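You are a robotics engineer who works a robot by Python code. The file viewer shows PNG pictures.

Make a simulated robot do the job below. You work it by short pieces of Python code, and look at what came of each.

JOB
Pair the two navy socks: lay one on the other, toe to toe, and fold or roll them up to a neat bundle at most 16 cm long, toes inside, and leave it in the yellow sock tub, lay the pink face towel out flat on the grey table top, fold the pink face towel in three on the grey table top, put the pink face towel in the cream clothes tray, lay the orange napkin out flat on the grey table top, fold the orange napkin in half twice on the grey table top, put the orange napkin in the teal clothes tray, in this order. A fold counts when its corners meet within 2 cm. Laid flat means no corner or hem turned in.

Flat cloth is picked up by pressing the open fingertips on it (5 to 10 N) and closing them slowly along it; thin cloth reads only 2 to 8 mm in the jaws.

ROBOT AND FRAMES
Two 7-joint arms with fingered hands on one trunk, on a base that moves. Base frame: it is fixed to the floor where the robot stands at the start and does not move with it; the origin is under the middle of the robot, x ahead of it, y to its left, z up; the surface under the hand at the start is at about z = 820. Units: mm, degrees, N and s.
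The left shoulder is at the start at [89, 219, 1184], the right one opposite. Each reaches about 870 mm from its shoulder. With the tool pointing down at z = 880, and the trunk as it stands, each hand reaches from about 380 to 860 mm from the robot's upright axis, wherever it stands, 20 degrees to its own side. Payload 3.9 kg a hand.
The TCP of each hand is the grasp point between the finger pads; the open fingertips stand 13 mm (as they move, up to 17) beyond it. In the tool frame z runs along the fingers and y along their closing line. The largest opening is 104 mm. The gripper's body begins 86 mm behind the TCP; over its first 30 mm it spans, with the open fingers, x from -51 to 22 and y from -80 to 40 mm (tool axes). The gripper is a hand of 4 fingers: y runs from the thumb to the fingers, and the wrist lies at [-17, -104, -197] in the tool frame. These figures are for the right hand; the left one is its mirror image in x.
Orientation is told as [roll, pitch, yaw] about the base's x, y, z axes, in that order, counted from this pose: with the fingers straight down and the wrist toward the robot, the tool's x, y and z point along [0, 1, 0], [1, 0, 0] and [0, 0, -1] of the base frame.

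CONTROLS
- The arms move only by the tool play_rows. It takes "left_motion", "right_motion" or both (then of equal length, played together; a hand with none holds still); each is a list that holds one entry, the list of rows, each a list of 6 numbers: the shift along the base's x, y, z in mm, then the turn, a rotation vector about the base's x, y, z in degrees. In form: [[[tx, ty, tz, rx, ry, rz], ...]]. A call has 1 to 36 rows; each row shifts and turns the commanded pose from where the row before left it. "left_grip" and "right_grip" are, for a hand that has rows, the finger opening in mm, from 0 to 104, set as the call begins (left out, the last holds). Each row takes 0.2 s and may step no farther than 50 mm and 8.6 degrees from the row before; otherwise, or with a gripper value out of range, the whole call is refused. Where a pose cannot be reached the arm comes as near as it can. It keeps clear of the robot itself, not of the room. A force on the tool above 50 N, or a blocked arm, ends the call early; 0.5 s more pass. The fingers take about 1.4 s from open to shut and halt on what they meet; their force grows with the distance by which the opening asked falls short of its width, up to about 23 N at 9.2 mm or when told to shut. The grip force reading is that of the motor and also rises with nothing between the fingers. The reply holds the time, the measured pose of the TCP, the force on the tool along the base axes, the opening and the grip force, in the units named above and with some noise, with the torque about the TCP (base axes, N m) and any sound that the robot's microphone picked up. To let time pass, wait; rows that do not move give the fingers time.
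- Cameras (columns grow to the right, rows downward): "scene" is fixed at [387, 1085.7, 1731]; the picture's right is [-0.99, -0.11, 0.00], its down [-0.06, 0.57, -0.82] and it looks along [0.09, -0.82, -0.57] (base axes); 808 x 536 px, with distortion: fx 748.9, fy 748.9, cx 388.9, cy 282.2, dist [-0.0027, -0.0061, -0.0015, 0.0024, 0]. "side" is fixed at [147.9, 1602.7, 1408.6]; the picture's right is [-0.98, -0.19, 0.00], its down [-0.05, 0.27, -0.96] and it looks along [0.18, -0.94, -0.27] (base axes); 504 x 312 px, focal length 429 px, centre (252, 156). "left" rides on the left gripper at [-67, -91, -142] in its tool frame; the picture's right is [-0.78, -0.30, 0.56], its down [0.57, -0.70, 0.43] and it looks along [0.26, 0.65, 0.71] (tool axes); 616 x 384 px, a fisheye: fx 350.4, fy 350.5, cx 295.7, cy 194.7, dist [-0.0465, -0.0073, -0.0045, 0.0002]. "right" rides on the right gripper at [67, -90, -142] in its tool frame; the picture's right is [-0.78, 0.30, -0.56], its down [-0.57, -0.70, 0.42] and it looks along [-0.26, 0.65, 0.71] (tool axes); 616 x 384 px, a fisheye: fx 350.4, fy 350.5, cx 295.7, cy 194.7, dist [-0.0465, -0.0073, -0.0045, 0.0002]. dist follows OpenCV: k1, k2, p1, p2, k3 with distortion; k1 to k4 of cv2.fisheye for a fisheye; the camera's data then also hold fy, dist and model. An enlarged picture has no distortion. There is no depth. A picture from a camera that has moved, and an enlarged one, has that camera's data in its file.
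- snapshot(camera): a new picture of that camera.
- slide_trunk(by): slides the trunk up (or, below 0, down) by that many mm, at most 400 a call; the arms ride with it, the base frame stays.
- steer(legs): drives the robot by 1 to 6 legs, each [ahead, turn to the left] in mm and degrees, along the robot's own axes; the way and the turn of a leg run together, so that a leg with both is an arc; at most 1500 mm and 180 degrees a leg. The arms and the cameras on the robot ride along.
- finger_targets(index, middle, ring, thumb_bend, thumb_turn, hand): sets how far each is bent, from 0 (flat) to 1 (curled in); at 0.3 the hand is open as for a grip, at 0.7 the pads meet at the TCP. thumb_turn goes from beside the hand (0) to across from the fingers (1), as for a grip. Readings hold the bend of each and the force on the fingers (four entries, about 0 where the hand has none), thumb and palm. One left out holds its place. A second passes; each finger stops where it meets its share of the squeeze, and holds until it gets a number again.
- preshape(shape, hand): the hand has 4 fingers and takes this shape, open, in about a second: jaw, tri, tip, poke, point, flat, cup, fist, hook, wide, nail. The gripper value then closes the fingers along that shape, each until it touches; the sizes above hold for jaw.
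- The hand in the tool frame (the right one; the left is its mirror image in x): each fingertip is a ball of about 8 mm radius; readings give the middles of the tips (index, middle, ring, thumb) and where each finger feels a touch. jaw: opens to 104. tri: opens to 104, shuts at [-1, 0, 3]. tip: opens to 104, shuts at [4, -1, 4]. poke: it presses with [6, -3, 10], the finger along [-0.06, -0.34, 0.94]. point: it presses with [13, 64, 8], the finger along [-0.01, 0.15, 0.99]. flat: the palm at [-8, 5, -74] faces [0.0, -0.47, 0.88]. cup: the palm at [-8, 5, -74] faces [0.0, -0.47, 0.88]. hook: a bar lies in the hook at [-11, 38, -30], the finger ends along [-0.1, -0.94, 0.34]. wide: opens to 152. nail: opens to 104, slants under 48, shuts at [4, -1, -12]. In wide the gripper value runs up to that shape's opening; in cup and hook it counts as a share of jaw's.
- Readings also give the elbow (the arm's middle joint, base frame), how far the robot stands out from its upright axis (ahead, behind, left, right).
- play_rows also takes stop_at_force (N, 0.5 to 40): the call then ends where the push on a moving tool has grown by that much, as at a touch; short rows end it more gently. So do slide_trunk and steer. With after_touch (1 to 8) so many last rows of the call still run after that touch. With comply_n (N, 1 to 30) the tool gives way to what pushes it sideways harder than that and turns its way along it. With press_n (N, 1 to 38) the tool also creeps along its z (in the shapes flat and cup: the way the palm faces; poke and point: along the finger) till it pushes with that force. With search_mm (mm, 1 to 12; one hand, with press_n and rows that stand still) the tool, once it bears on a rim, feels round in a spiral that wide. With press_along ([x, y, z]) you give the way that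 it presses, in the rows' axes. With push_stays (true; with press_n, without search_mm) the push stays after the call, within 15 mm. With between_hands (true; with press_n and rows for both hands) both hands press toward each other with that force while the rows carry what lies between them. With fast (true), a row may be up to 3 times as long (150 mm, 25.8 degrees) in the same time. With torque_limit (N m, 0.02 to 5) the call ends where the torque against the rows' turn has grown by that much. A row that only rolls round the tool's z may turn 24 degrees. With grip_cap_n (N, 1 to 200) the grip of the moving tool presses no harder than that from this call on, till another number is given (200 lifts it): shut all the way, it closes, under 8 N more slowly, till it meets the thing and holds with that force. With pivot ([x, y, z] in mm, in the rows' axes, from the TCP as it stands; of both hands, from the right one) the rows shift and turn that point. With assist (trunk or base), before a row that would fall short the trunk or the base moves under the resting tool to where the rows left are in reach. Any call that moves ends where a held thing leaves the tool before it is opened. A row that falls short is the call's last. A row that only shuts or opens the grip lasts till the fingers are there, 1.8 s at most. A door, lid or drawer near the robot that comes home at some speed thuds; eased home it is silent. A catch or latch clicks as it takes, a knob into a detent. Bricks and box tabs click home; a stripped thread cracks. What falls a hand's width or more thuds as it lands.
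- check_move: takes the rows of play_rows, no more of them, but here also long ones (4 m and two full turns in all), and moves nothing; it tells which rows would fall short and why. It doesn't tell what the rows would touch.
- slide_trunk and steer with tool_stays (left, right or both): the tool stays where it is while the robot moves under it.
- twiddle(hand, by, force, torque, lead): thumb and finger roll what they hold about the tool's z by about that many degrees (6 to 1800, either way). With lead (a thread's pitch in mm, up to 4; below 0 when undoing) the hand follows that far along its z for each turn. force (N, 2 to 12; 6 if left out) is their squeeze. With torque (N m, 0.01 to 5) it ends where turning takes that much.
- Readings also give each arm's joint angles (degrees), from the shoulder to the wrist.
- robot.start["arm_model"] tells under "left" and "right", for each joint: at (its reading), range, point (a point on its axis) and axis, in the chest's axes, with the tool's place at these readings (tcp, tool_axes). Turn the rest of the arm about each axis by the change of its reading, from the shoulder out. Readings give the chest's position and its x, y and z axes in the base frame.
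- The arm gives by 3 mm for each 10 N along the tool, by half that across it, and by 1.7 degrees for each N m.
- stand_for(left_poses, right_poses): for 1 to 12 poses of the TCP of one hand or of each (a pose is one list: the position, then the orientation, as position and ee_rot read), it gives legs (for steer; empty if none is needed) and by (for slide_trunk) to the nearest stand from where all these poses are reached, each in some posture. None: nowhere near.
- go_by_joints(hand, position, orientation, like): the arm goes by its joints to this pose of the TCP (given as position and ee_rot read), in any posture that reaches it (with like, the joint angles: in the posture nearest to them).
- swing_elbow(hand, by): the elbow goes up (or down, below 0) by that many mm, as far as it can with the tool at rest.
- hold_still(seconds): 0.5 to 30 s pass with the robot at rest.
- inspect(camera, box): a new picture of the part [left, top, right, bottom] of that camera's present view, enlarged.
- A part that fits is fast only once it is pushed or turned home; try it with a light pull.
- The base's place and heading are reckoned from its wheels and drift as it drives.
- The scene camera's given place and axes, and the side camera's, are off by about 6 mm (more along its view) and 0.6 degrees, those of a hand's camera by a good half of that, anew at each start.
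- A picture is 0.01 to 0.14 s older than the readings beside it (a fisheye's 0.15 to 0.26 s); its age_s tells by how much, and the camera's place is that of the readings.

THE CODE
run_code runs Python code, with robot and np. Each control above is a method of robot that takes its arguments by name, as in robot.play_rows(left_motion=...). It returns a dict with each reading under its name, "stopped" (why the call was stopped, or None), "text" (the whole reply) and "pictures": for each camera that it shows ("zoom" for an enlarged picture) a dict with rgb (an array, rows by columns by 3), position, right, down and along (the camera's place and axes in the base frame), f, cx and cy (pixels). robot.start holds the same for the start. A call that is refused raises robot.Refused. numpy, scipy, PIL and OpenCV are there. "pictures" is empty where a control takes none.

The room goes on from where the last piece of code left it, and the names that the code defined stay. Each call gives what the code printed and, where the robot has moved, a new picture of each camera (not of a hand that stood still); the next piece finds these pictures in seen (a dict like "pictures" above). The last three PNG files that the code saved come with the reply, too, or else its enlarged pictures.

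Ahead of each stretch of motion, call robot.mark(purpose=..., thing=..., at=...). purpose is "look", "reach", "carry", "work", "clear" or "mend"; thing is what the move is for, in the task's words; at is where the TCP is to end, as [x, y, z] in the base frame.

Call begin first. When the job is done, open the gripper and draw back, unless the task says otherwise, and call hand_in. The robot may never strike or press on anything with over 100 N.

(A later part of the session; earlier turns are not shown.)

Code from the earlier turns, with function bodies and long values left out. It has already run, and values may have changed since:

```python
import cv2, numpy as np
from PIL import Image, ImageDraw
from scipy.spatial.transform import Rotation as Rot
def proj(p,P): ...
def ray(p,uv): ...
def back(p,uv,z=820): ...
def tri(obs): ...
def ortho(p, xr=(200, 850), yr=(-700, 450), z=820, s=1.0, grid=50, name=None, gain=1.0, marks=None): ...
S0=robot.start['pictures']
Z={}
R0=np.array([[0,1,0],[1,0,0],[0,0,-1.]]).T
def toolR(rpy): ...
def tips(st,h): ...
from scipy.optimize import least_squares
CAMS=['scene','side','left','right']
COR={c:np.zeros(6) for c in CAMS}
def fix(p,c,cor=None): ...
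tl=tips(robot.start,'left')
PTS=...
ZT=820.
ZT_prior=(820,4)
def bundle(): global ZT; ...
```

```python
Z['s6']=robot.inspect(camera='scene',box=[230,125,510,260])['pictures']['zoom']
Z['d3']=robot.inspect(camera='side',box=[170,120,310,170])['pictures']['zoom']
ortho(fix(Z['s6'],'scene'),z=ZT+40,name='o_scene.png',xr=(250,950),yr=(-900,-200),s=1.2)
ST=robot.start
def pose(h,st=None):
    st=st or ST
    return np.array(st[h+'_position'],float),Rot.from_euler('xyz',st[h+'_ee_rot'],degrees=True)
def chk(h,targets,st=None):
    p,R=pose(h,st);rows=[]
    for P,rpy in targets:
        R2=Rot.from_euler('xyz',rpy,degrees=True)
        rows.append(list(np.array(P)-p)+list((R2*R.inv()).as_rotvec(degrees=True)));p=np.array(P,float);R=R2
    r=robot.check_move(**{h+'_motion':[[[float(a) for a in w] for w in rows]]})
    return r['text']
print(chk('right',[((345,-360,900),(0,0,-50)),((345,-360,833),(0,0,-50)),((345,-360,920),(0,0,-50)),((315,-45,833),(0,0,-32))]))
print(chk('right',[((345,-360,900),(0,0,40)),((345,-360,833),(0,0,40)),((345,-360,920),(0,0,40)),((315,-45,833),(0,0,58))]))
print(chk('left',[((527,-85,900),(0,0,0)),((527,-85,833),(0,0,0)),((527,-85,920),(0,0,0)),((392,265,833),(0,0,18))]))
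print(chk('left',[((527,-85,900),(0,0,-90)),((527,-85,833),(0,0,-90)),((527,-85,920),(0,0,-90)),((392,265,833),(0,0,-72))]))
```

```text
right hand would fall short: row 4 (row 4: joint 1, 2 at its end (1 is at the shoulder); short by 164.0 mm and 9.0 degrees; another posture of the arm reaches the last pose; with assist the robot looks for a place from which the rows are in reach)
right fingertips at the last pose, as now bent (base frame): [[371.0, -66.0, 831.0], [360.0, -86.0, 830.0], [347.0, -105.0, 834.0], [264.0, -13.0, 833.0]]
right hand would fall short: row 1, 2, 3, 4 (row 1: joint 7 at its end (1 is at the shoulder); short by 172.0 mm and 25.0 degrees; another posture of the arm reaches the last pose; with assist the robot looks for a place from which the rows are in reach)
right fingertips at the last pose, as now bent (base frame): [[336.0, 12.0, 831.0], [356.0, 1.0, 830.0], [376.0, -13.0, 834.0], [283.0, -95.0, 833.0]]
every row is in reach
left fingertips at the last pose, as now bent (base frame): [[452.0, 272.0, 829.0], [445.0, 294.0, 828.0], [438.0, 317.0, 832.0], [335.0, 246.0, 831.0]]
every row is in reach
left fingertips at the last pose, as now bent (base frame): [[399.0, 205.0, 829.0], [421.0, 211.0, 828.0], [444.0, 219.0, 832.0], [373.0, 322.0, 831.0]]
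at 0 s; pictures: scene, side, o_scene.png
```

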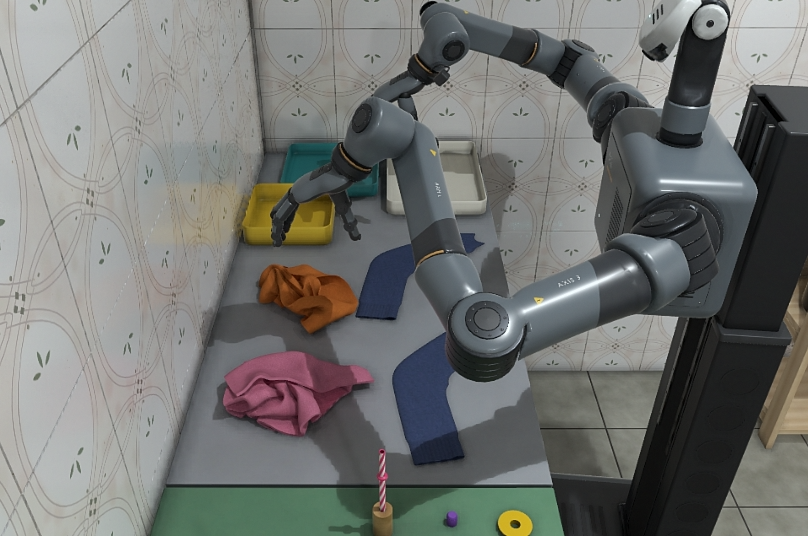

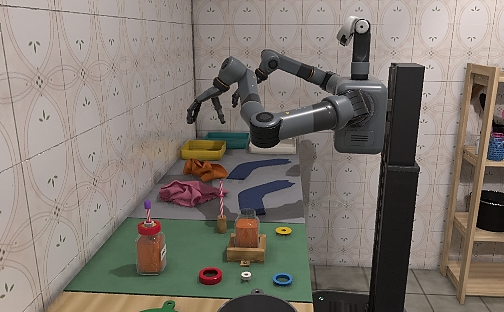

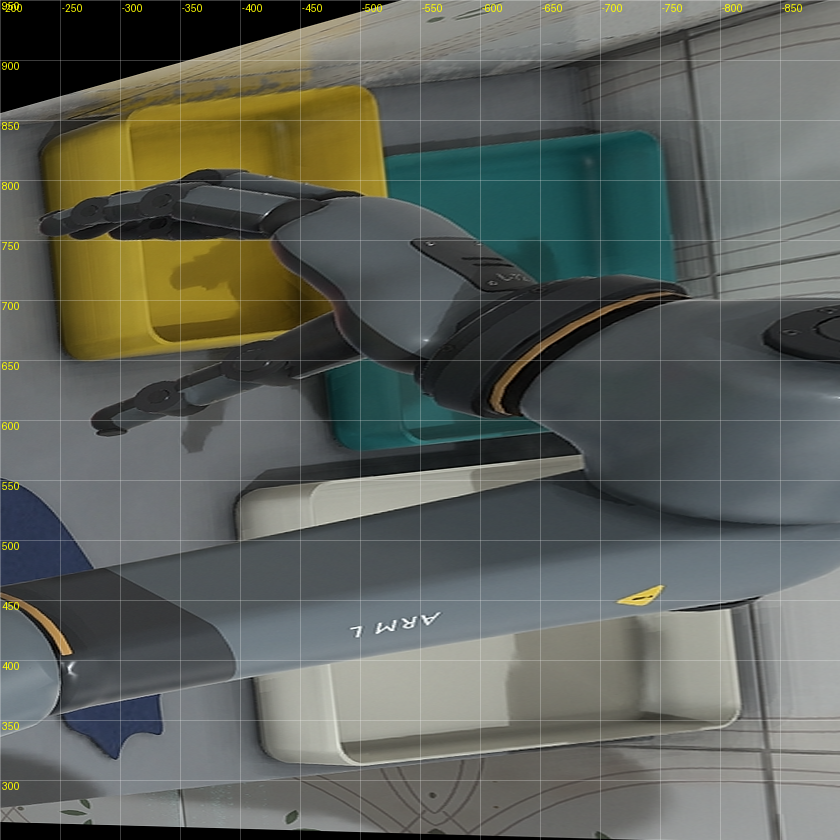

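```python
AM=robot.start['arm_model']
CH=np.array(robot.start['chest position'])
def rodr(a,t):
    K=np.array([[0,-a[2],a[1]],[a[2],0,-a[0]],[-a[1],a[0],0]]);return np.eye(3)+np.sin(t)*K+(1-np.cos(t))*K@K
MM={}
for h in('left','right'):
    m=AM[h];ax=np.array(m['axis']);ax/=np.linalg.norm(ax,axis=1)[:,None]
    T=np.array(m['tool_axes']).T;U,_,Vt=np.linalg.svd(T)
    MM[h]=dict(at=np.array(m['at']),rg=np.array(m['range']),pt=np.array(m['point']),ax=ax,tcp=np.array(m['tcp']),T=U@Vt)
def fk(h,q,ch=None):
    m=MM[h];ch=CH if ch is None else ch
    R=np.eye(3);t=np.zeros(3);P=[];A=[]
    for i in range(7):
        P.append(R@m['pt'][i]+t);A.append(R@m['ax'][i])
        Ri=rodr(m['ax'][i],np.radians(q[i]-m['at'][i]))
        t=t+R@(m['pt'][i]-Ri@m['pt'][i]);R=R@Ri
    return R@m['tcp']+t+ch,R@m['T'],np.array(P)+ch,np.array(A)
def ik(h,P,rpy,q0,ch=None,it=80,center=0.15):
    m=MM[h];q=np.array(q0,float);Rt=toolR(rpy);lo,hi=m['rg'].T;mid=(lo+hi)/2;half=(hi-lo)/2
    for k in range(it):
        p,R,Ps,A=fk(h,q,ch)
        e=np.concatenate([(np.array(P)-p)/300,Rot.from_matrix(Rt@R.T).as_rotvec()])
        J=np.concatenate([np.cross(A,p-Ps).T/300,A.T])
        Ji=J.T@np.linalg.inv(J@J.T+1e-4*np.eye(6))
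        u=(q-mid)/half
        g=-(u**5)*center*(1 if k<it-10 else 0)
        dq=Ji@e+(np.eye(7)-Ji@J)@g
        dq*=min(1,0.2/max(1e-9,np.abs(dq).max()))
        q=np.clip(q+np.degrees(dq),lo+1,hi-1)
    p,R,Ps,A=fk(h,q,ch)
    err=np.linalg.norm(p-P)+3*np.degrees(np.linalg.norm(Rot.from_matrix(Rt@R.T).as_rotvec()))
    return q,err,np.min(np.minimum(q-lo,hi-q)),Ps
def allik(h,P,rpy,n=14,ch=None):
    m=MM[h];rs=np.random.RandomState(0);out=[]
    for i in range(n):
        q0=rs.uniform(m['rg'][:,0]*.7,m['rg'][:,1]*.7);q0[3]=90
        q,e,mg,Ps=ik(h,P,rpy,q0,ch)
        if e<2 and not any(np.abs(q-o[0]).max()<25 for o in out): out.append((q,mg,Ps[3]))
    return out
for P,y in[((521,-295,1095),0),((345,-360,833),-50),((345,-360,833),0),((345,-360,833),40),((315,-45,833),0),((315,-45,833),58),((500,-100,833),0),((500,-100,833),90),((700,-100,833),0),((700,-100,833),90),((765,-400,880),0),((712,-645,860),-30)]:
    print(P,y)
    for q,mg,el in allik('right',P,(0,0,y)): print('    ',np.round(q),round(mg),np.round(el))
```

```text
(521, -295, 1095) 0
     [-10. 117.  20. 129.  87. -54.  53.] 15 [ 106. -478. 1309.]
     [ 24.  94.  -7. 132.  76. -74.  51.] 12 [ 134. -506. 1208.]
     [  77.  106.  -65.  113.  -88.   61. -149.] 23 [ 126. -493. 1279.]
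     [  39.  100.  -22.  111.  -92.   68. -149.] 23 [ 135. -501. 1244.]
(345, -360, 833) -50
     [-30.   5.  -6. 140. -24. -86.  47.] 4 [ -55. -239.  910.]
     [  41.  108.  -72.  141. -142.   70.  -62.] 3 [ 108. -502. 1252.]
     [ -21.  101.   -6.  138. -141.   73.  -69.] 6 [  79. -510. 1220.]
(345, -360, 833) 0
     [ -29.    3.   36.  134. -140.   79.  150.] 10 [ -57. -250.  912.]
     [  46.  123.  -85.  137. -145.   21. -108.] 7 [  53. -485. 1298.]
     [ -59.   76.   29.  129. -124.   35. -153.] 7 [ -50. -492. 1172.]
     [ 102.  -10.  139.  135.  -36.  -84. -117.] 8 [ 356.  -97. 1194.]
(345, -360, 833) 40
     [-45.  64.  20. 115. -84.  49. 127.] 21 [ -59. -475. 1095.]
     [ -32.   37.   27.  117. -103.   74.  125.] 27 [ -61. -400.  981.]
     [-33.  32.  22. 137.  65. -78. -36.] 7 [ -65. -378.  965.]
     [  87.  -10.  124.  121.  -46. -107. -138.] 8 [ 358. -121. 1129.]
     [ -29.  137.  -19.  120. -138.  -20. -128.] 10 [ 151. -437. 1350.]
     [  44.  122. -103.  132.    6.   10.   57.] 12 [  50. -488. 1290.]
(315, -45, 833) 0
     [-24.  14. -59. 137. -39. -85.  43.] 7 [ -41. -262.  906.]
     [ 111.   28. -117.  137. -133.   73.  -36.] 7 [ 365. -215. 1296.]
(315, -45, 833) 58
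     [ -19.   19.  -16.  137. -145.   82.  147.] 7 [  -2. -307.  904.]
     [  77.   71.  -99.  138. -138.   36. -133.] 6 [ 280. -439. 1204.]
(500, -100, 833) 0
     [ 11.  27. -40. 122.  -0. -85.  50.] 22 [ 150. -335.  916.]
     [  82.   61.  -97.  116. -136.   60.  -89.] 28 [ 319. -398. 1211.]
(500, -100, 833) 90
     [ 43.  57. -56.  89. -77.  59. 115.] 55 [ 260. -428. 1072.]
     [ 26.  43. -32. 110.  77. -77. -44.] 34 [ 223. -395.  989.]
(700, -100, 833) 0
     [ 39.  18. -34.  77.  13. -70.  41.] 41 [ 287. -271.  976.]
     [  84.   41.  -99.   65. -109.   41. -123.] 48 [ 365. -315. 1188.]
(700, -100, 833) 90
(765, -400, 880) 0
     [ 50.  38. -20.  51.  43. -59.   4.] 49 [ 315. -354. 1059.]
     [ 80.   8. 113.  53. 129.  55. 117.] 31 [ 375. -217. 1125.]
     [ 67.  10.  58.  37. -22. -61. -28.] 33 [ 364. -240. 1089.]
     [ 54.  21.  16.  44.  14. -65. -12.] 42 [ 337. -289. 1048.]
(712, -645, 860) -30
at 0 s; pictures: none, as the robot has not moved
```

```python
qR=[26,43,-32,110,60,-77,0];qL=[26,43,-32,110,60,-77,0]
for dz in (0,80,140):
    print('trunk',dz)
    ch=CH+[0,0,dz]
    for h,P,y in[('right',(345,-360,835),34),('right',(345,-360,930),34),('right',(315,-45,835),52),('right',(330,-60,930),52),('right',(400,230,860),105),('right',(765,-400,860),30),('right',(712,-645,850),-20),('right',(450,-640,850),0),('right',(750,200,870),60),('left',(527,-85,835),-90),('left',(392,265,835),-72),('left',(392,265,835),18),('left',(750,200,870),0),('left',(350,100,835),0)]:
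        q,e,mg,Ps=ik(h,P,(0,0,y),qR if h=='right' else qL,ch)
        print('  ',h,P,y,np.round(q),'err',round(e),'mg',round(mg),np.round(Ps[3]))
print(robot.stand_for(right_poses=[[345,-360,835,0,0,34],[315,-45,835,0,0,52],[330,-60,930,0,0,52],[765,-400,860,0,0,30]],left_poses=[[527,-85,835,0,0,-90],[392,265,835,0,0,-72]]))
```

```text
trunk 0
   right (345, -360, 835) 34 [-37.  36.  20. 139.  63. -71. -28.] err 0 mg 5 [ -79. -392.  986.]
   right (345, -360, 930) 34 [-36.  45.  35. 143.  76. -78. -18.] err 29 mg 1 [ -68. -428. 1016.]
   right (315, -45, 835) 52 [-13.  35. -46. 143.  13. -75.   4.] err 51 mg 1 [  26. -372.  928.]
   right (330, -60, 930) 52 [ -7.  24. -35. 143.  21. -99.   1.] err 138 mg 1 [  59. -326.  902.]
   right (400, 230, 860) 105 [ 62.  12. -69.  94.  74. -60. -19.] err 0 mg 35 [ 347. -206. 1050.]
   right (765, -400, 860) 30 [ 68.  38. -43.  18.  92. -58. -49.] err 17 mg 16 [ 356. -322. 1130.]
   right (712, -645, 850) -20 [ 58.  56. -62.  28.  91. -41.  -0.] err 54 mg 26 [ 301. -407. 1116.]
   right (450, -640, 850) 0 [-15.  60.  22.  89.  73. -60. -18.] err 0 mg 51 [  40. -480. 1041.]
   right (750, 200, 870) 60 [ 78.  -4. -70.  29.  89. -47. -20.] err 120 mg 19 [ 347. -105. 1110.]
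   left (527, -85, 835) -90 [ 51.  27. -56.  93.  74. -63. -28.] err 0 mg 50 [ 322.  294. 1026.]
   left (392, 265, 835) -72 [-15.  70.  -3. 131.  89. -61. -44.] err 0 mg 13 [  49.  495. 1074.]
   left (392, 265, 835) 18 [-23.  38. -20. 142.  -4. -80.  53.] err 0 mg 2 [-20. 390. 952.]
   left (750, 200, 870) 0 [ 49.  33. -39.  71.  33. -64.  36.] err 0 mg 51 [ 315.  328. 1035.]
   left (350, 100, 835) 0 [-22.  19. -47. 141. -27. -84.  39.] err 0 mg 3 [-26. 289. 906.]
trunk 80
   right (345, -360, 835) 34 [-39.  46.   8. 129.  61. -52. -29.] err 0 mg 15 [ -78. -422. 1097.]
   right (345, -360, 930) 34 [-36.  37.  22. 140.  64. -73. -27.] err 0 mg 4 [ -78. -395. 1067.]
   right (315, -45, 835) 52 [ -7.  46. -55. 136.   9. -56.  15.] err 0 mg 8 [  53. -415. 1035.]
   right (330, -60, 930) 52 [-12.  34. -40. 143.  18. -78.   2.] err 64 mg 1 [  31. -370. 1006.]
   right (400, 230, 860) 105 [ 55.   8. -72.  86.  69. -56. -26.] err 0 mg 31 [ 322. -196. 1092.]
   right (765, -400, 860) 30 [ 61.  34. -41.  18.  92. -52. -53.] err 51 mg 16 [ 348. -316. 1172.]
   right (712, -645, 850) -20 [ 50.  50. -60.  25.  91. -35.  -2.] err 104 mg 23 [ 295. -394. 1153.]
   right (450, -640, 850) 0 [-12.  58.  13.  81.  73. -50. -23.] err 0 mg 54 [  51. -472. 1104.]
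   right (750, 200, 870) 60 [ 72. -12. -71.  17.  93. -43. -30.] err 163 mg 11 [ 321.  -79. 1158.]
   left (527, -85, 835) -90 [ 45.  21. -58.  83.  70. -58. -36.] err 0 mg 44 [ 304.  274. 1074.]
   left (392, 265, 835) -72 [-11.  66. -16. 123.  83. -54. -50.] err 0 mg 21 [  57.  485. 1128.]
   left (392, 265, 835) 18 [-24.  42. -27. 131. -10. -67.  62.] err 0 mg 13 [ -24.  400. 1042.]
   left (750, 200, 870) 0 [ 45.  26. -39.  60.  28. -54.  35.] err 0 mg 49 [ 307.  303. 1089.]
   left (350, 100, 835) 0 [-18.  32. -51. 130. -25. -72.  56.] err 0 mg 14 [  -6.  352. 1004.]
trunk 140
   right (345, -360, 835) 34 [-36.  66. -11. 121.  60. -27. -18.] err 0 mg 23 [ -30. -479. 1214.]
   right (345, -360, 930) 34 [-38.  39.  14. 134.  61. -63. -30.] err 0 mg 10 [ -83. -397. 1133.]
   right (315, -45, 835) 52 [ -8.  43. -57. 126.   7. -48.  14.] err 0 mg 18 [  46. -404. 1087.]
   right (330, -60, 930) 52 [ -7.  48. -49. 141.  16. -61.  12.] err 0 mg 3 [  58. -422. 1101.]
   right (400, 230, 860) 105 [ 50.   4. -74.  76.  68. -51. -33.] err 0 mg 27 [ 304. -182. 1131.]
   right (765, -400, 860) 30 [ 56.  31. -40.  18.  92. -49. -56.] err 87 mg 16 [ 338. -309. 1203.]
   right (712, -645, 850) -20 [ 45.  44. -57.  23.  91. -31.  -5.] err 156 mg 21 [ 287. -380. 1181.]
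   right (450, -640, 850) 0 [ -7.  55.   6.  72.  75. -44. -29.] err 0 mg 59 [  69. -464. 1150.]
   right (750, 200, 870) 60 [ 66. -14. -72.  16.  93. -39. -33.] err 209 mg 9 [ 307.  -81. 1190.]
   left (527, -85, 835) -90 [ 43.  16. -59.  73.  70. -54. -43.] err 0 mg 39 [ 294.  253. 1119.]
   left (392, 265, 835) -72 [ -8.  62. -25. 115.  80. -50. -55.] err 0 mg 29 [  66.  472. 1165.]
   left (392, 265, 835) 18 [-24.  39. -30. 120. -15. -59.  65.] err 0 mg 24 [ -24.  388. 1093.]
   left (750, 200, 870) 0 [ 46.  21. -41.  48.  26. -44.  34.] err 0 mg 44 [ 309.  277. 1141.]
   left (350, 100, 835) 0 [-17.  33. -53. 120. -27. -64.  63.] err 0 mg 24 [   1.  358. 1065.]
{'stopped': None, 'text': 'legs: [[0.0, -33.7], [270.4, 0.0], [0.0, 33.7]]\nby: 200.0', 'legs': [[0.0, -33.7], [270.4, 0.0], [0.0, 33.7]], 'by': 200.0, 'pictures': {}}
at 0 s; pictures: scene, side
```

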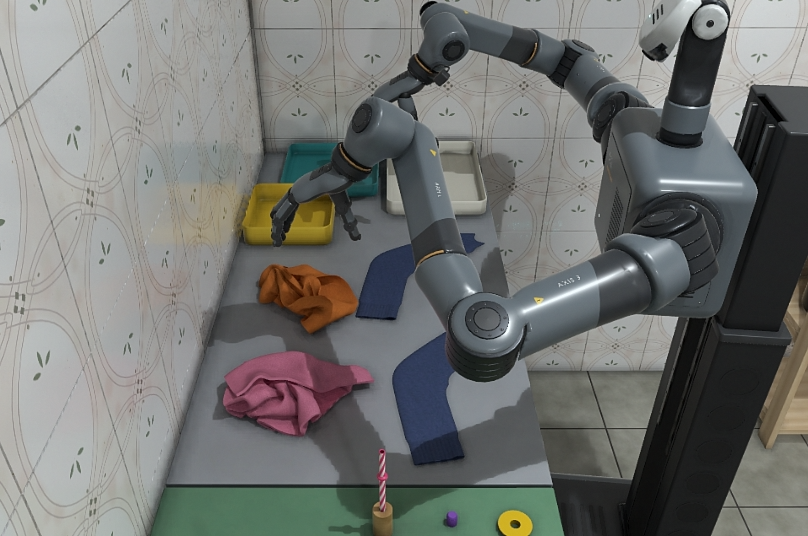

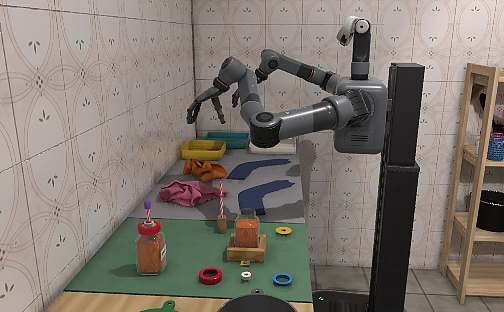

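```python
def navy(im):
    f=im.astype(float);return (f[...,2]>f[...,0]*1.35)&(f[...,2]>f[...,1]*1.2)&(f.sum(-1)>40)
XR=(230,620);YR=(-450,340)
def om(p,c,z): 
    return ortho(fix(p,c),xr=XR,yr=YR,z=z)
def px2xy(c): return np.stack([XR[1]-c[:,1]-.5,YR[1]-c[:,0]-.5],1)
Z['r3']=robot.inspect(camera='right',box=[0,190,260,384])['pictures']['zoom']
ims={'side':om(Z['d1'],'side',ZT+3),'left':om(Z['l1'],'left',ZT+3),'right':om(Z['r1'],'right',ZT+3),'right3':om(Z['r3'],'right',ZT+3),'scene':om(S0['scene'],'scene',ZT+3)}
# rigid map B->A
Bp=np.array([[566.5,-58.7],[486.7,-55.5],[314.2,-355.3],[334.9,-395.8]])
sd=fix(Z['d1'],'side')
At=[back(sd,(387,148),ZT+2)[:2],back(sd,(356,136),ZT+2)[:2]];print(At)
Ap=np.array([[423.2,304.4],[346.4,282.6],At[0],At[1]])
def rigid(P,Q):
    pc,qc=P.mean(0),Q.mean(0);H=(P-pc).T@(Q-qc);a=np.arctan2(H[0,1]-H[1,0],H[0,0]+H[1,1])
    R=np.array([[np.cos(a),-np.sin(a)],[np.sin(a),np.cos(a)]]);return R,qc-R@pc,np.degrees(a)
RBA,tBA,aBA=rigid(Bp,Ap);print(aBA,Bp@RBA.T+tBA-Ap)
base=ims['side'].copy()
for k,col in(('right',(0,255,0)),('side',(255,0,0)),('left',(255,255,0))):
    cs,_=cv2.findContours(navy(ims[k]).astype(np.uint8),cv2.RETR_EXTERNAL,cv2.CHAIN_APPROX_NONE)
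    for c in cs:
        if len(c)<200: continue
        xy=px2xy(c[:,0,:].astype(float))
        if xy[:,1].mean()<-80: xy=xy@RBA.T+tBA
        for x,y in xy:
            u,v=int(YR[1]-y),int(XR[1]-x)
            if 0<=u<base.shape[1] and 0<=v<base.shape[0]: base[v,u]=col
Image.fromarray(base).resize((base.shape[1]*3//2,base.shape[0]*3//2),Image.LANCZOS).save('cmp.png')
ch=CH+[0,0,150]
q0,e,mg,_=ik('right',(521,-295,1095),(0,0,0),robot.start['right_joint angles'],ch,center=0);print(q0,e)
q1,e,mg,_=ik('right',(350,-358,950),(0,0,34),[-20,60,0,130,65,-55,-20],ch);print(q1,e,mg)
for s in np.linspace(0,1,9):
    p,R,Ps,_=fk('right',q0+(q1-q0)*s,ch);print(round(s,2),p,R[:,2]*10,Ps[5],Ps[3])
```

```text
[array([275.1, -53.8]), array([306.4, -81.9])]
17.838429574629853 [[ 0.4  1.6]
 [ 0.3  2. ]
 [-0.8  0.2]
 [ 0.  -3.9]]
[  13.6   82.5  -11.6  114.4 -115.3   62.4 -146. ] 1.9470338166335754e-13
[-36.3  37.1  15.  134.8  60.1 -65.9 -29.7] 2.251560675933766e-13 9.202106349504618
0.0 [ 521. -295. 1095.] [  0.  -0. -10.] [ 416.6 -311.7 1291.5] [ 134.1 -506.  1290.4]
0.12 [ 503.3 -170.8 1144.5] [-0.1  6.6 -7.5] [ 399.  -303.4 1290.6] [ 122.3 -502.4 1258.4]
0.25 [ 506.1 -128.2 1245. ] [ 0.9  9.9 -1.3] [ 385.6 -310.3 1291.3] [ 104.7 -496.  1228.3]
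0.38 [ 534.4 -178.8 1328.2] [3.5 8.  4.8] [ 375.2 -329.7 1286.8] [  81.8 -486.6 1201. ]
0.5 [ 567.3 -288.4 1337.4] [6.6 2.4 7.1] [ 364.9 -356.6 1272.9] [  54.6 -474.1 1177.6]
0.62 [ 573.7 -396.5 1260.3] [ 8.4 -3.5  4.1] [ 351.1 -385.1 1248.6] [  23.9 -458.4 1158.8]
0.75 [ 534.1 -450.5 1132.5] [ 7.5 -6.2 -2.1] [ 331.4 -409.4 1216.2] [  -9.1 -439.5 1145.2]
0.88 [ 452.5 -431.3 1013. ] [ 4.2 -4.5 -7.8] [ 304.9 -425.1 1180.3] [ -43.2 -417.4 1137.2]
1.0 [ 350. -358.  950.] [  0.   0. -10.] [ 272.8 -430.2 1146.5] [ -77.2 -392.4 1135. ]
at 0 s; pictures: cmp.png
```

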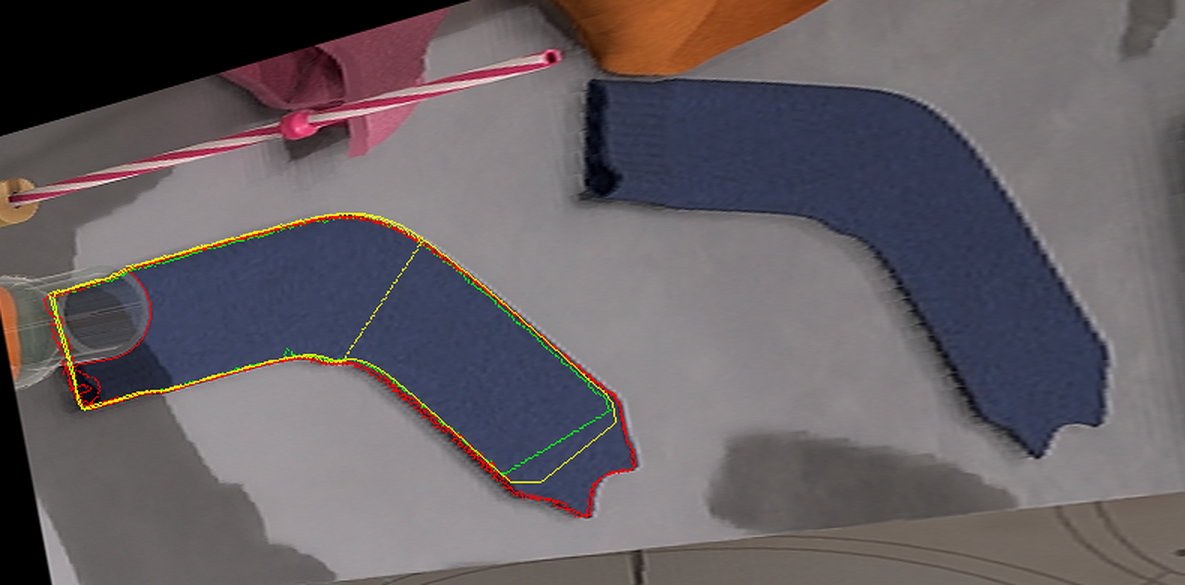

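```python
from scipy.interpolate import CubicSpline, PchipInterpolator
from scipy.spatial.transform import Slerp
LOG=[]
def upd(r):
    global ST
    ST=r;LOG.append({k:v for k,v in r.items() if k!='pictures'});return r
def show(r=None,hs=('left','right'),full=False):
    r=r or ST
    print('t',r['clock'],'stopped:',r['stopped'])
    for h in hs:
        print(' ',h,r[h+'_position'],r[h+'_ee_rot'],'F',r[h+'_contact_force'],'w',r[h+'_width'],'gf',r[h+'_gripper_force'],'ff',r[h+'_finger forces'])
        if full: print('     q',r[h+'_joint angles'],'elbow',r[h+'_elbow'],'tips',r[h+'_fingertips'])
def RE(rpy): return Rot.from_euler('xyz',rpy,degrees=True)
def path_rows(way,v=220,w=36,n=None,ease=True,st=None,nmin=2):
    """way: {hand:[(pos,rpy),...]} same count per hand; smooth curve through all; returns rows per hand"""
    hs=list(way);P={};Q={}
    for h in hs:
        p,R=pose(h,st);P[h]=np.array([p]+[np.array(a[0],float) for a in way[h]])
        Rs=[R]
        for a in way[h]: Rs.append(RE(a[1]) if a[1] is not None and not isinstance(a[1],Rot) else (a[1] if a[1] is not None else Rs[-1]))
        Q[h]=Rot.concatenate(Rs)
    K=len(P[hs[0]])
    d=np.array([max(max(np.linalg.norm(P[h][i+1]-P[h][i])/v,np.degrees((Q[h][i+1]*Q[h][i].inv()).magnitude())/w) for h in hs) for i in range(K-1)])+1e-3
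    T=np.concatenate([[0],np.cumsum(d)])
    N=n or max(nmin,int(np.ceil(T[-1]/0.2*(1.25 if ease else 1))))
    while True:
        u=(np.arange(N)+.5)/N
        sp=np.minimum(1,np.minimum(u,1-u)/0.2+0.15) if ease else np.ones(N)
        s=np.concatenate([[0],np.cumsum(sp)]);s=np.clip(s/s[-1]*T[-1],0,T[-1])
        out={};ok=True
        for h in hs:
            pp=PchipInterpolator(T,P[h])(s) if K>2 else P[h][0]+(P[h][1]-P[h][0])*(s/T[-1])[:,None]
            qq=Slerp(T,Q[h])(s)
            rows=np.concatenate([np.diff(pp,axis=0),(qq[1:]*qq[:-1].inv()).as_rotvec(degrees=True)],1)
            if np.linalg.norm(rows[:,:3],axis=1).max()>49 or np.linalg.norm(rows[:,3:],axis=1).max()>8.4: ok=False
            out[h]=rows
        if ok: return out
        N+=1
def play(rows,grip=None,**kw):
    N=len(next(iter(rows.values())));r=None
    for i in range(0,N,36):
        a={h+'_motion':[[[float(x) for x in w] for w in rows[h][i:i+36]]] for h in rows}
        if grip and i==0: a.update({h+'_grip':float(g) for h,g in grip.items()})
        r=upd(robot.play_rows(**a,**kw))
        if r['stopped']: break
    return r
def check(rows):
    a={}
    for h in rows:
        R=rows[h]
        while len(R)>36:
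            if len(R)%2: R=np.vstack([R,np.zeros(6)])
            R=np.array([np.concatenate([R[i,:3]+R[i+1,:3],(Rot.from_rotvec(R[i+1,3:],degrees=True)*Rot.from_rotvec(R[i,3:],degrees=True)).as_rotvec(degrees=True)]) for i in range(0,len(R),2)])
        a[h+'_motion']=[[[float(x) for x in w] for w in R]]
    t=robot.check_move(**a)['text'];return ('every row is in reach' in t),t
def go(way,grip=None,v=220,w=36,n=None,ease=True,force=False,**kw):
    rows=path_rows(way,v,w,n,ease)
    ok,t=check(rows)
    if not ok and not force: raise RuntimeError(t)
    return play(rows,grip,**kw)
def mark(p,t,at): robot.mark(purpose=p,thing=t,at=[float(a) for a in at])
mark('reach','navy sock',[352,-357,930])
r=upd(robot.slide_trunk(by=150,tool_stays='both'));show(full=True);print(r['chest position'])
try:
    r=upd(robot.go_by_joints(hand='right',position=[352,-357.5,930],orientation=[0,0,33],like=[-30,50,5,130,62,-55,-28]));print(r['text'])
except robot.Refused as e: print('refused',e)
```

```text
t 2.9 stopped: None
  left [601.9, 75.4, 1092.3] [-0.1, 0.1, 0.0] F [-0.2, 0.0, 1.0] w 103.6 gf 0.1 ff [0.0, 0.0, 0.0, 0.0, 0.0, 0.0]
     q [51.5, 45.5, -54.4, 112.4, 34.6, -84.3, 68.5] elbow [304.8, 373.2, 1218.3] tips [[-10.9, 59.0, 3.1], [11.1, 60.2, 4.9], [34.7, 60.3, 0.6], [0.3, -60.5, 1.3]]
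  right [522.7, -294.4, 1094.8] [0.0, 0.0, 0.0] F [0.5, -0.1, -0.6] w 103.7 gf 0.0 ff [0.0, 0.0, 0.1, 0.0, 0.0, 0.1]
     q [14.4, 82.5, -12.0, 114.1, -115.1, 62.6, -146.1] elbow [132.2, -505.4, 1288.5] tips [[11.8, 59.1, 2.8], [-10.8, 60.1, 3.7], [-34.9, 60.6, 0.2], [-0.3, -59.6, 1.3]]
[0.7, -0.5, 1320.9]
clock: 7.1
left_position: [601.9, 75.5, 1093.9]
left_ee_rot: [0.0, 0.1, 0.0]
left_contact_force: [0.1, 0.3, -0.6]
left_torque: [-0.03, -0.03, 0.01]
left_width: 103.6
left_gripper_force: 0.1
left_shape: jaw
left_bend: [0.3, 0.3, 0.3, 0.3, 0.98]
left_finger forces: [0.1, 0.1, 0.0, 0.1, 0.0, 0.1]
left_fingertips: [[-10.9, 59.0, 3.1], [11.1, 60.2, 4.9], [34.7, 60.3, 0.6], [0.3, -60.5, 1.3]]
left_joint angles: [51.6, 45.5, -54.3, 112.4, 34.7, -84.5, 68.4]
left_elbow: [304.8, 373.2, 1218.3]
right_position: [351.9, -357.7, 930.2]
right_ee_rot: [0.1, 0.2, 32.9]
right_contact_force: [0.1, -0.7, -0.2]
right_torque: [0.01, -0.01, 0.02]
right_width: 103.8
right_gripper_force: 0.1
right_shape: jaw
right_bend: [0.3, 0.3, 0.3, 0.3, 0.98]
right_finger forces: [0.0, 0.0, 0.0, 0.1, 0.0, 0.0]
right_fingertips: [[11.8, 59.1, 2.8], [-10.8, 60.1, 3.7], [-34.9, 60.6, 0.2], [-0.3, -59.6, 1.3]]
right_joint angles: [-39.0, 46.9, 10.6, 132.6, 60.8, -55.0, -24.4]
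right_elbow: [-75.4, -424.8, 1168.1]
trunk travel left (down, up): [-775.0, 165.0]
robot x, y, heading: [-0.4, -0.2, -0.1]
stands out: [679.0, 235.0, 447.0, 500.0]
chest position: [0.6, -0.5, 1320.4]
chest axes: [[1.0, 0.0, -0.0002], [0.0, 1.0, 0.0002], [0.0002, -0.0002, 1.0]]
at 7 s; pictures: scene, right, side
```

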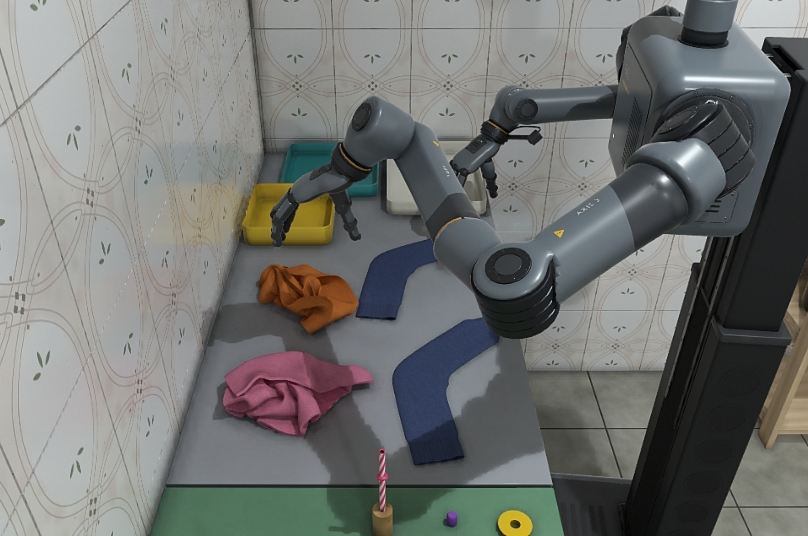

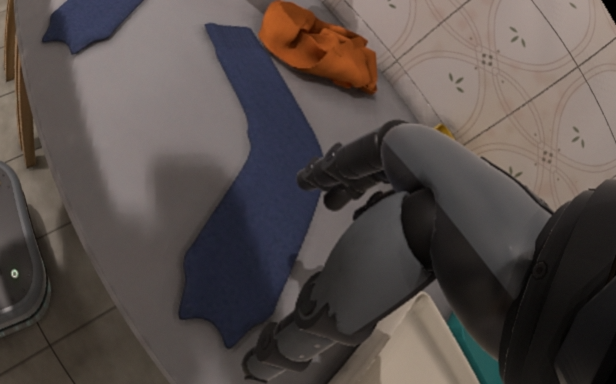

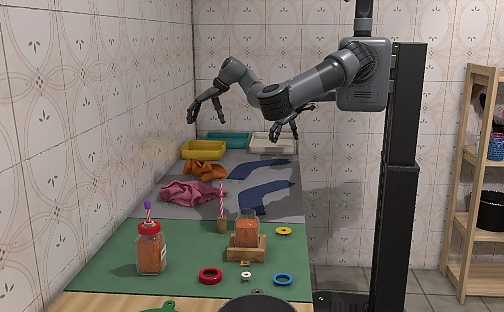

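```python
def zoom(c,box): return robot.inspect(camera=c,box=[int(b) for b in box])['pictures']['zoom']
Z['r4']=zoom('right',[20,0,380,384])
Z['r5']=zoom('right',[20,0,170,90])
ortho(fix(Z['r4'],'right'),z=ZT+3,name='o_r.png',xr=(200,650),yr=(-480,100),s=1.8,marks=[(314.2,-355.3),(334.9,-395.8),(566.5,-58.7),(486.7,-55.5),At[0],At[1]]);
Image.fromarray(Z['r4']['rgb']).save('a.png');Image.fromarray(Z['r5']['rgb']).save('b.png')
```

```text
at 7 s; pictures: o_r.png, a.png, b.png
```

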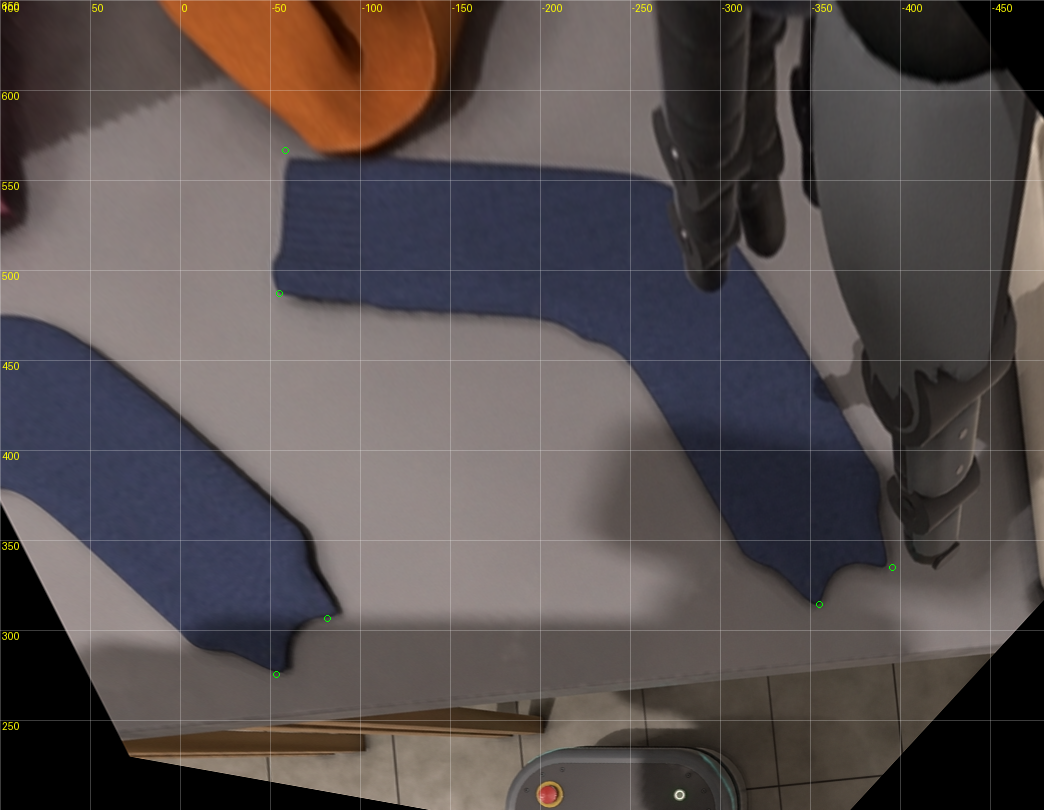

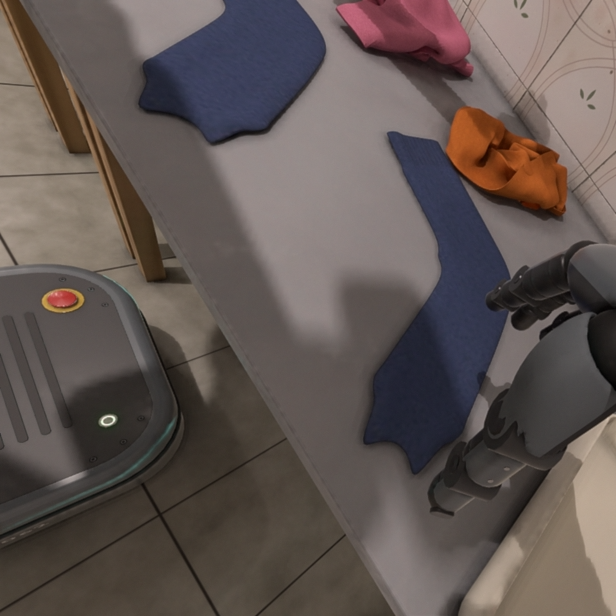

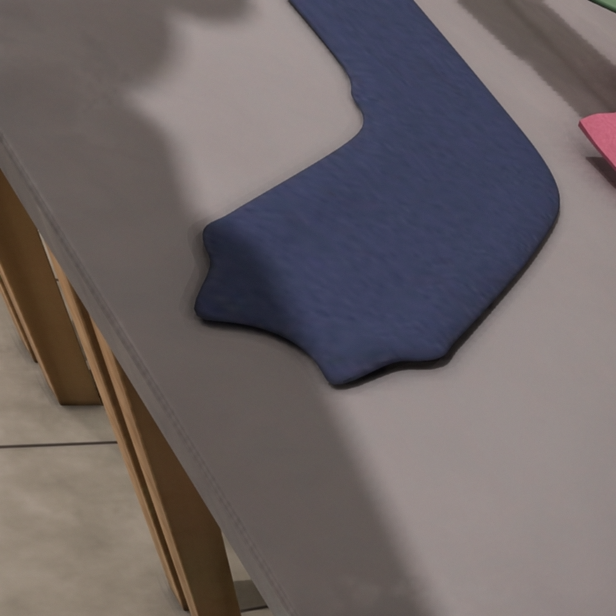

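```python
PTS['Bt1'][2].append(('right',Z['r4'],(365,443),1.5));PTS['Bt2'][2].append(('right',Z['r4'],(416,472),1.5))
PTS['Bc1'][2].append(('right',Z['r4'],(438,141),1.5))
PTS['Tc'][2].append(('right',Z['r4'],(337,8),2))
bundle()
mark('reach','navy sock',[521,-81,848])
r=go({'left':[((530,-65,930),(0,0,-80)),((521,-81,850),(0,0,-92))],'right':[((352,-357,880),(0,0,33)),((352,-357,850),(0,0,33))]},grip={'left':50,'right':50})
show(full=True)
for h in('left','right'): print(tips(ST,h))
```

```text
Bc1 [566.8 -57.2 824. ] [('right', [-0.3, -0.6]), ('left', [0.2, -0.2]), ('scene', [0.7, -1.1]), ('side', [0.2, -0.2]), ('right', [0.8, 0.2])]
Bc2 [487.1 -54.1 825.2] [('right', [0.2, 0.2]), ('left', [-0.5, 0.0]), ('scene', [1.1, -0.1]), ('side', [0.3, 0.7])]
Ac1 [423.9 304.8 824.4] [('left', [-0.6, -0.2]), ('scene', [0.9, -0.7])]
Ac2 [347.3 283.  825.5] [('left', [0.8, 0.1]), ('scene', [-1.0, 1.5]), ('side', [-0.3, -0.1])]
Bt1 [ 314.9 -353.6  823.6] [('scene', [-0.1, -0.7]), ('side', [1.4, 0.0]), ('right', [0.3, -0.4])]
Bt2 [ 336.6 -391.   824.2] [('scene', [-1.1, 1.2]), ('side', [-1.3, -0.3]), ('right', [-0.7, 0.7])]
Tc [507.4 137.7 839.6] [('scene', [-0.5, 0.5]), ('side', [-0.0, -0.2]), ('left', [0.4, -0.3]), ('right', [-1.1, -1.0])]
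straw [460.7 428.7 987.5] [('scene', [0.1, -0.0]), ('side', [-0.2, 0.0])]
ring [ 662.1  110.2 1094.6] [('scene', [-1.5, -0.5])]
mid [ 662.    86.6 1090.3] [('scene', [-3.2, 0.4])]
idx [ 660.8   64.6 1092.1] [('scene', [-3.8, 1.6])]
thumb [ 541.3   75.8 1094.1] [('scene', [10.4, -3.3])]
scene [1.23, 2.16, -4.88, -0.6, 0.34, 0.04]
side [-0.03, 0.06, -0.01, 0.0, 0.24, -0.01]
left [1.01, -1.82, 3.67, 0.3, -0.07, -0.34]
right [-0.97, -1.28, -3.44, 0.38, -0.2, 0.21]
ZT 821.7984016171911 cost 12.054021457628345
t 10.9 stopped: None
  left [520.9, -82.0, 849.8] [-0.3, 0.1, -92.0] F [0.0, -0.1, 0.0] w 49.2 gf 0.0 ff [0.0, 0.0, 0.0, 0.1, 0.0, 0.0]
     q [52.0, 22.7, -71.8, 76.0, 82.3, -46.2, -41.4] elbow [324.2, 271.4, 1165.3] tips [[-10.3, 32.0, 4.5], [11.7, 32.8, 4.2], [32.6, 33.3, 0.2], [0.3, -32.8, 3.1]]
  right [353.2, -356.5, 849.5] [0.0, -0.3, 33.0] F [0.1, 0.4, -0.6] w 49.3 gf 0.1 ff [0.0, 0.0, 0.1, 0.1, 0.0, 0.0]
     q [-34.6, 42.5, 0.9, 121.1, 56.8, -47.6, -31.4] elbow [-64.7, -409.6, 1140.5] tips [[9.6, 31.7, 3.8], [-10.8, 31.8, 4.0], [-31.9, 33.0, -0.6], [-0.2, -34.3, 1.9]]
[[ 509.5 -113.6  845.3]
 [ 531.4 -115.2  845.5]
 [ 552.3 -116.4  849.4]
 [ 522.3  -49.2  846.8]]
[[ 374.6 -331.2  845.9]
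 [ 385.8 -348.2  845.7]
 [ 398.2 -365.3  850.3]
 [ 324.6 -375.3  847.4]]
at 11 s; pictures: scene, right, left, side
```

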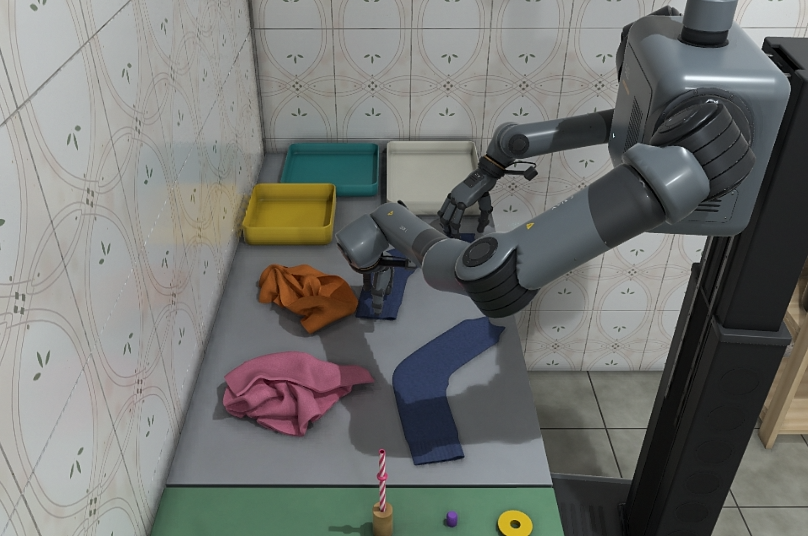

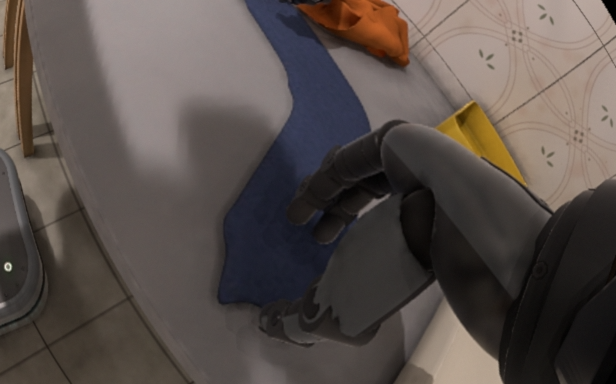

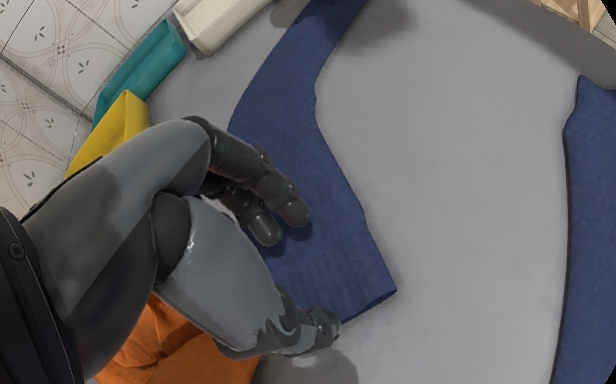

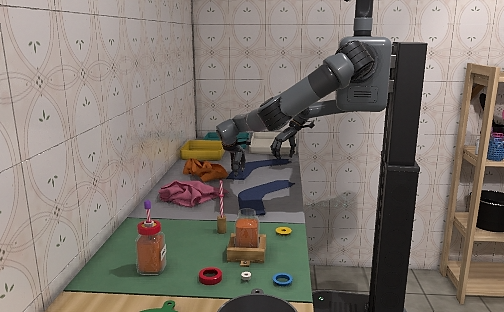

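```python
Z['trays']=zoom('scene',[230,125,510,260])
Z['l3']=zoom('left',[230,170,450,370]);Z['r6']=zoom('right',[180,160,380,370])
for h,k in(('left','l3'),('right','r6')):
    p=fix(Z[k],h);I=Image.fromarray(p['rgb']);D=ImageDraw.Draw(I)
    for t in tips(ST,h):
        for P,col in((t,'red'),([t[0],t[1],ZT+2],'lime')):
            u,v=proj(p,P);D.ellipse([u-4,v-4,u+4,v+4],outline=col)
    I.save(h+'.png')
Image.fromarray(Z['trays']['rgb']).save('a.png')
```

```text
at 11 s; pictures: left.png, right.png, a.png
```

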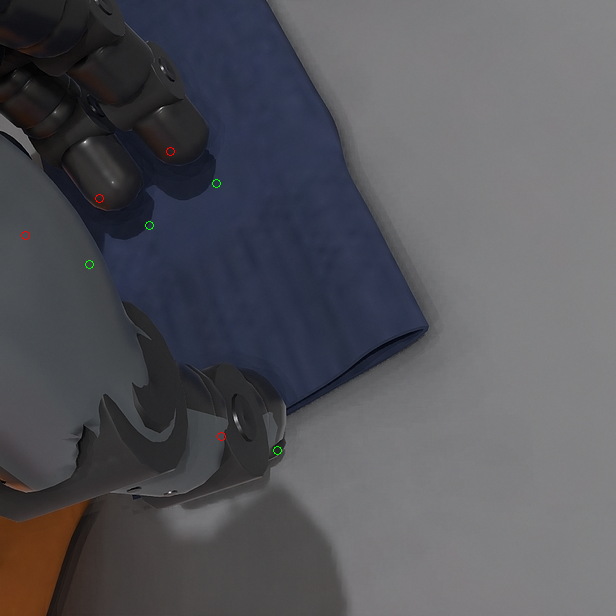

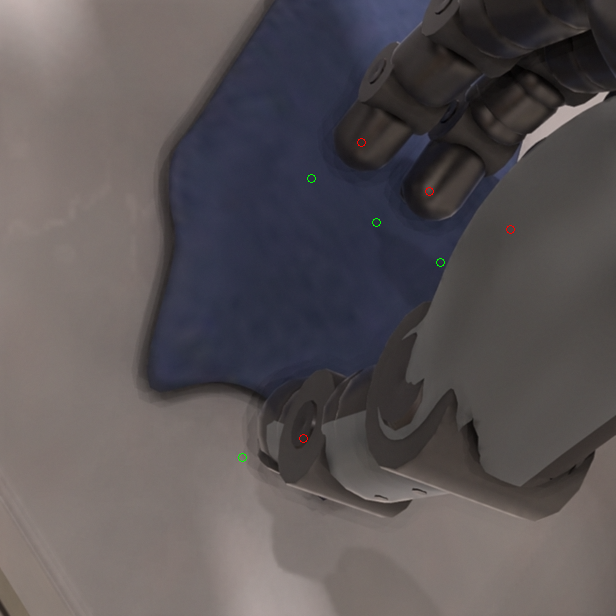

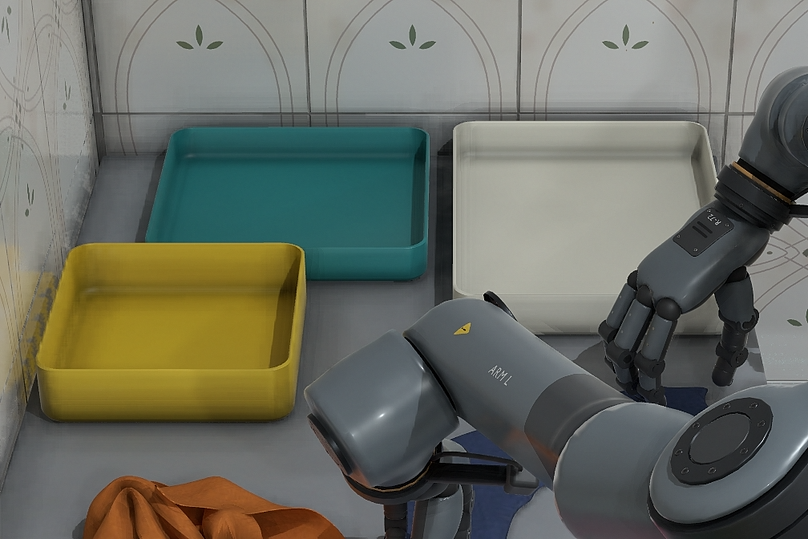

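```python
tl=tips(ST,'left');tr=tips(ST,'right')
PTS['li']=(tl[0],None,[('left',Z['l3'],(176,135),5)]);PTS['lm']=(tl[1],None,[('left',Z['l3'],(108,180),5)])
PTS['ri']=(tr[0],None,[('right',Z['r6'],(365,141),5)]);PTS['rm']=(tr[1],None,[('right',Z['r6'],(433,190),5)])
PTS['Bc2'][2].append(('left',Z['l3'],(428,326),3))
PTS['Bt1'][2].append(('right',Z['r6'],(152,387),4))
def still(hs,n): return {h:np.zeros((n,6)) for h in hs}
r=go({'left':[((521,-79,840),(0,-3.5,-92))],'right':[((353,-356.5,840),(0,-3.5,33))]},v=50);show()
r=play(still(('left','right'),5),press_n=7);print(r['text'])
```

```text
t 11.7 stopped: None
  left [520.3, -78.4, 839.5] [0.3, -3.5, -92.1] F [-0.3, 0.2, 0.2] w 49.2 gf 0.1 ff [0.1, 0.0, 0.0, 0.0, 0.0, 0.1]
  right [352.7, -356.8, 839.5] [-0.1, -3.5, 32.9] F [0.0, -0.3, 0.0] w 49.3 gf 0.2 ff [0.0, 0.1, 0.1, 0.1, 0.0, 0.0]
clock: 13.2
left_position: [520.5, -78.9, 834.1]
left_ee_rot: [0.4, -3.2, -92.1]
left_contact_force: [-0.1, -0.1, 7.9]
left_mean force: [-0.07, -0.14, 4.49]
left_torque: [0.24, 0.01, -0.01]
left_width: 49.6
left_gripper_force: 0.0
left_shape: jaw
left_bend: [0.51, 0.51, 0.51, 0.51, 1.0]
left_finger forces: [0.1, 0.1, 0.1, 0.1, 7.2, 0.1]
left_fingertips: [[-10.3, 32.0, 4.5], [11.7, 32.8, 4.2], [32.6, 33.3, 0.2], [-0.4, -34.0, 2.9]]
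left_touch: [-, -, -, [-4.2, -38.2, 12.9]]
left_joint angles: [50.3, 22.1, -71.1, 73.1, 86.1, -43.4, -48.0]
left_elbow: [313.1, 267.7, 1156.9]
right_position: [353.9, -355.8, 834.9]
right_ee_rot: [0.0, -3.0, 33.0]
right_contact_force: [-1.7, 0.3, 8.8]
right_mean force: [-0.39, 0.16, 4.34]
right_torque: [-0.12, 0.3, -0.03]
right_width: 50.0
right_gripper_force: 0.0
right_shape: jaw
right_bend: [0.51, 0.51, 0.51, 0.5, 1.0]
right_finger forces: [0.1, 0.0, 0.1, 0.0, 8.1, 0.0]
right_fingertips: [[9.6, 31.7, 3.8], [-10.8, 31.8, 4.0], [-31.9, 33.0, -0.6], [1.0, -33.5, 2.9]]
right_touch: [-, -, -, [4.9, -39.5, 12.9]]
right_joint angles: [-34.4, 41.6, 0.3, 118.2, 60.2, -43.9, -36.1]
right_elbow: [-63.0, -405.8, 1137.1]
left joints allow a turn about the tool's z of: [40.0, -110.0]
right joints allow a turn about the tool's z of: [60.0, -250.0]
trunk travel left (down, up): [-775.0, 165.0]
robot x, y, heading: [-0.4, -0.2, -0.1]
stands out: [589.0, 235.0, 341.0, 481.0]
chest position: [-0.2, 0.7, 1321.7]
chest axes: [[1.0, -0.0001, 0.0014], [0.0001, 1.0, -0.0007], [-0.0014, 0.0007, 1.0]]
at 13 s; pictures: scene, right, left, side
```

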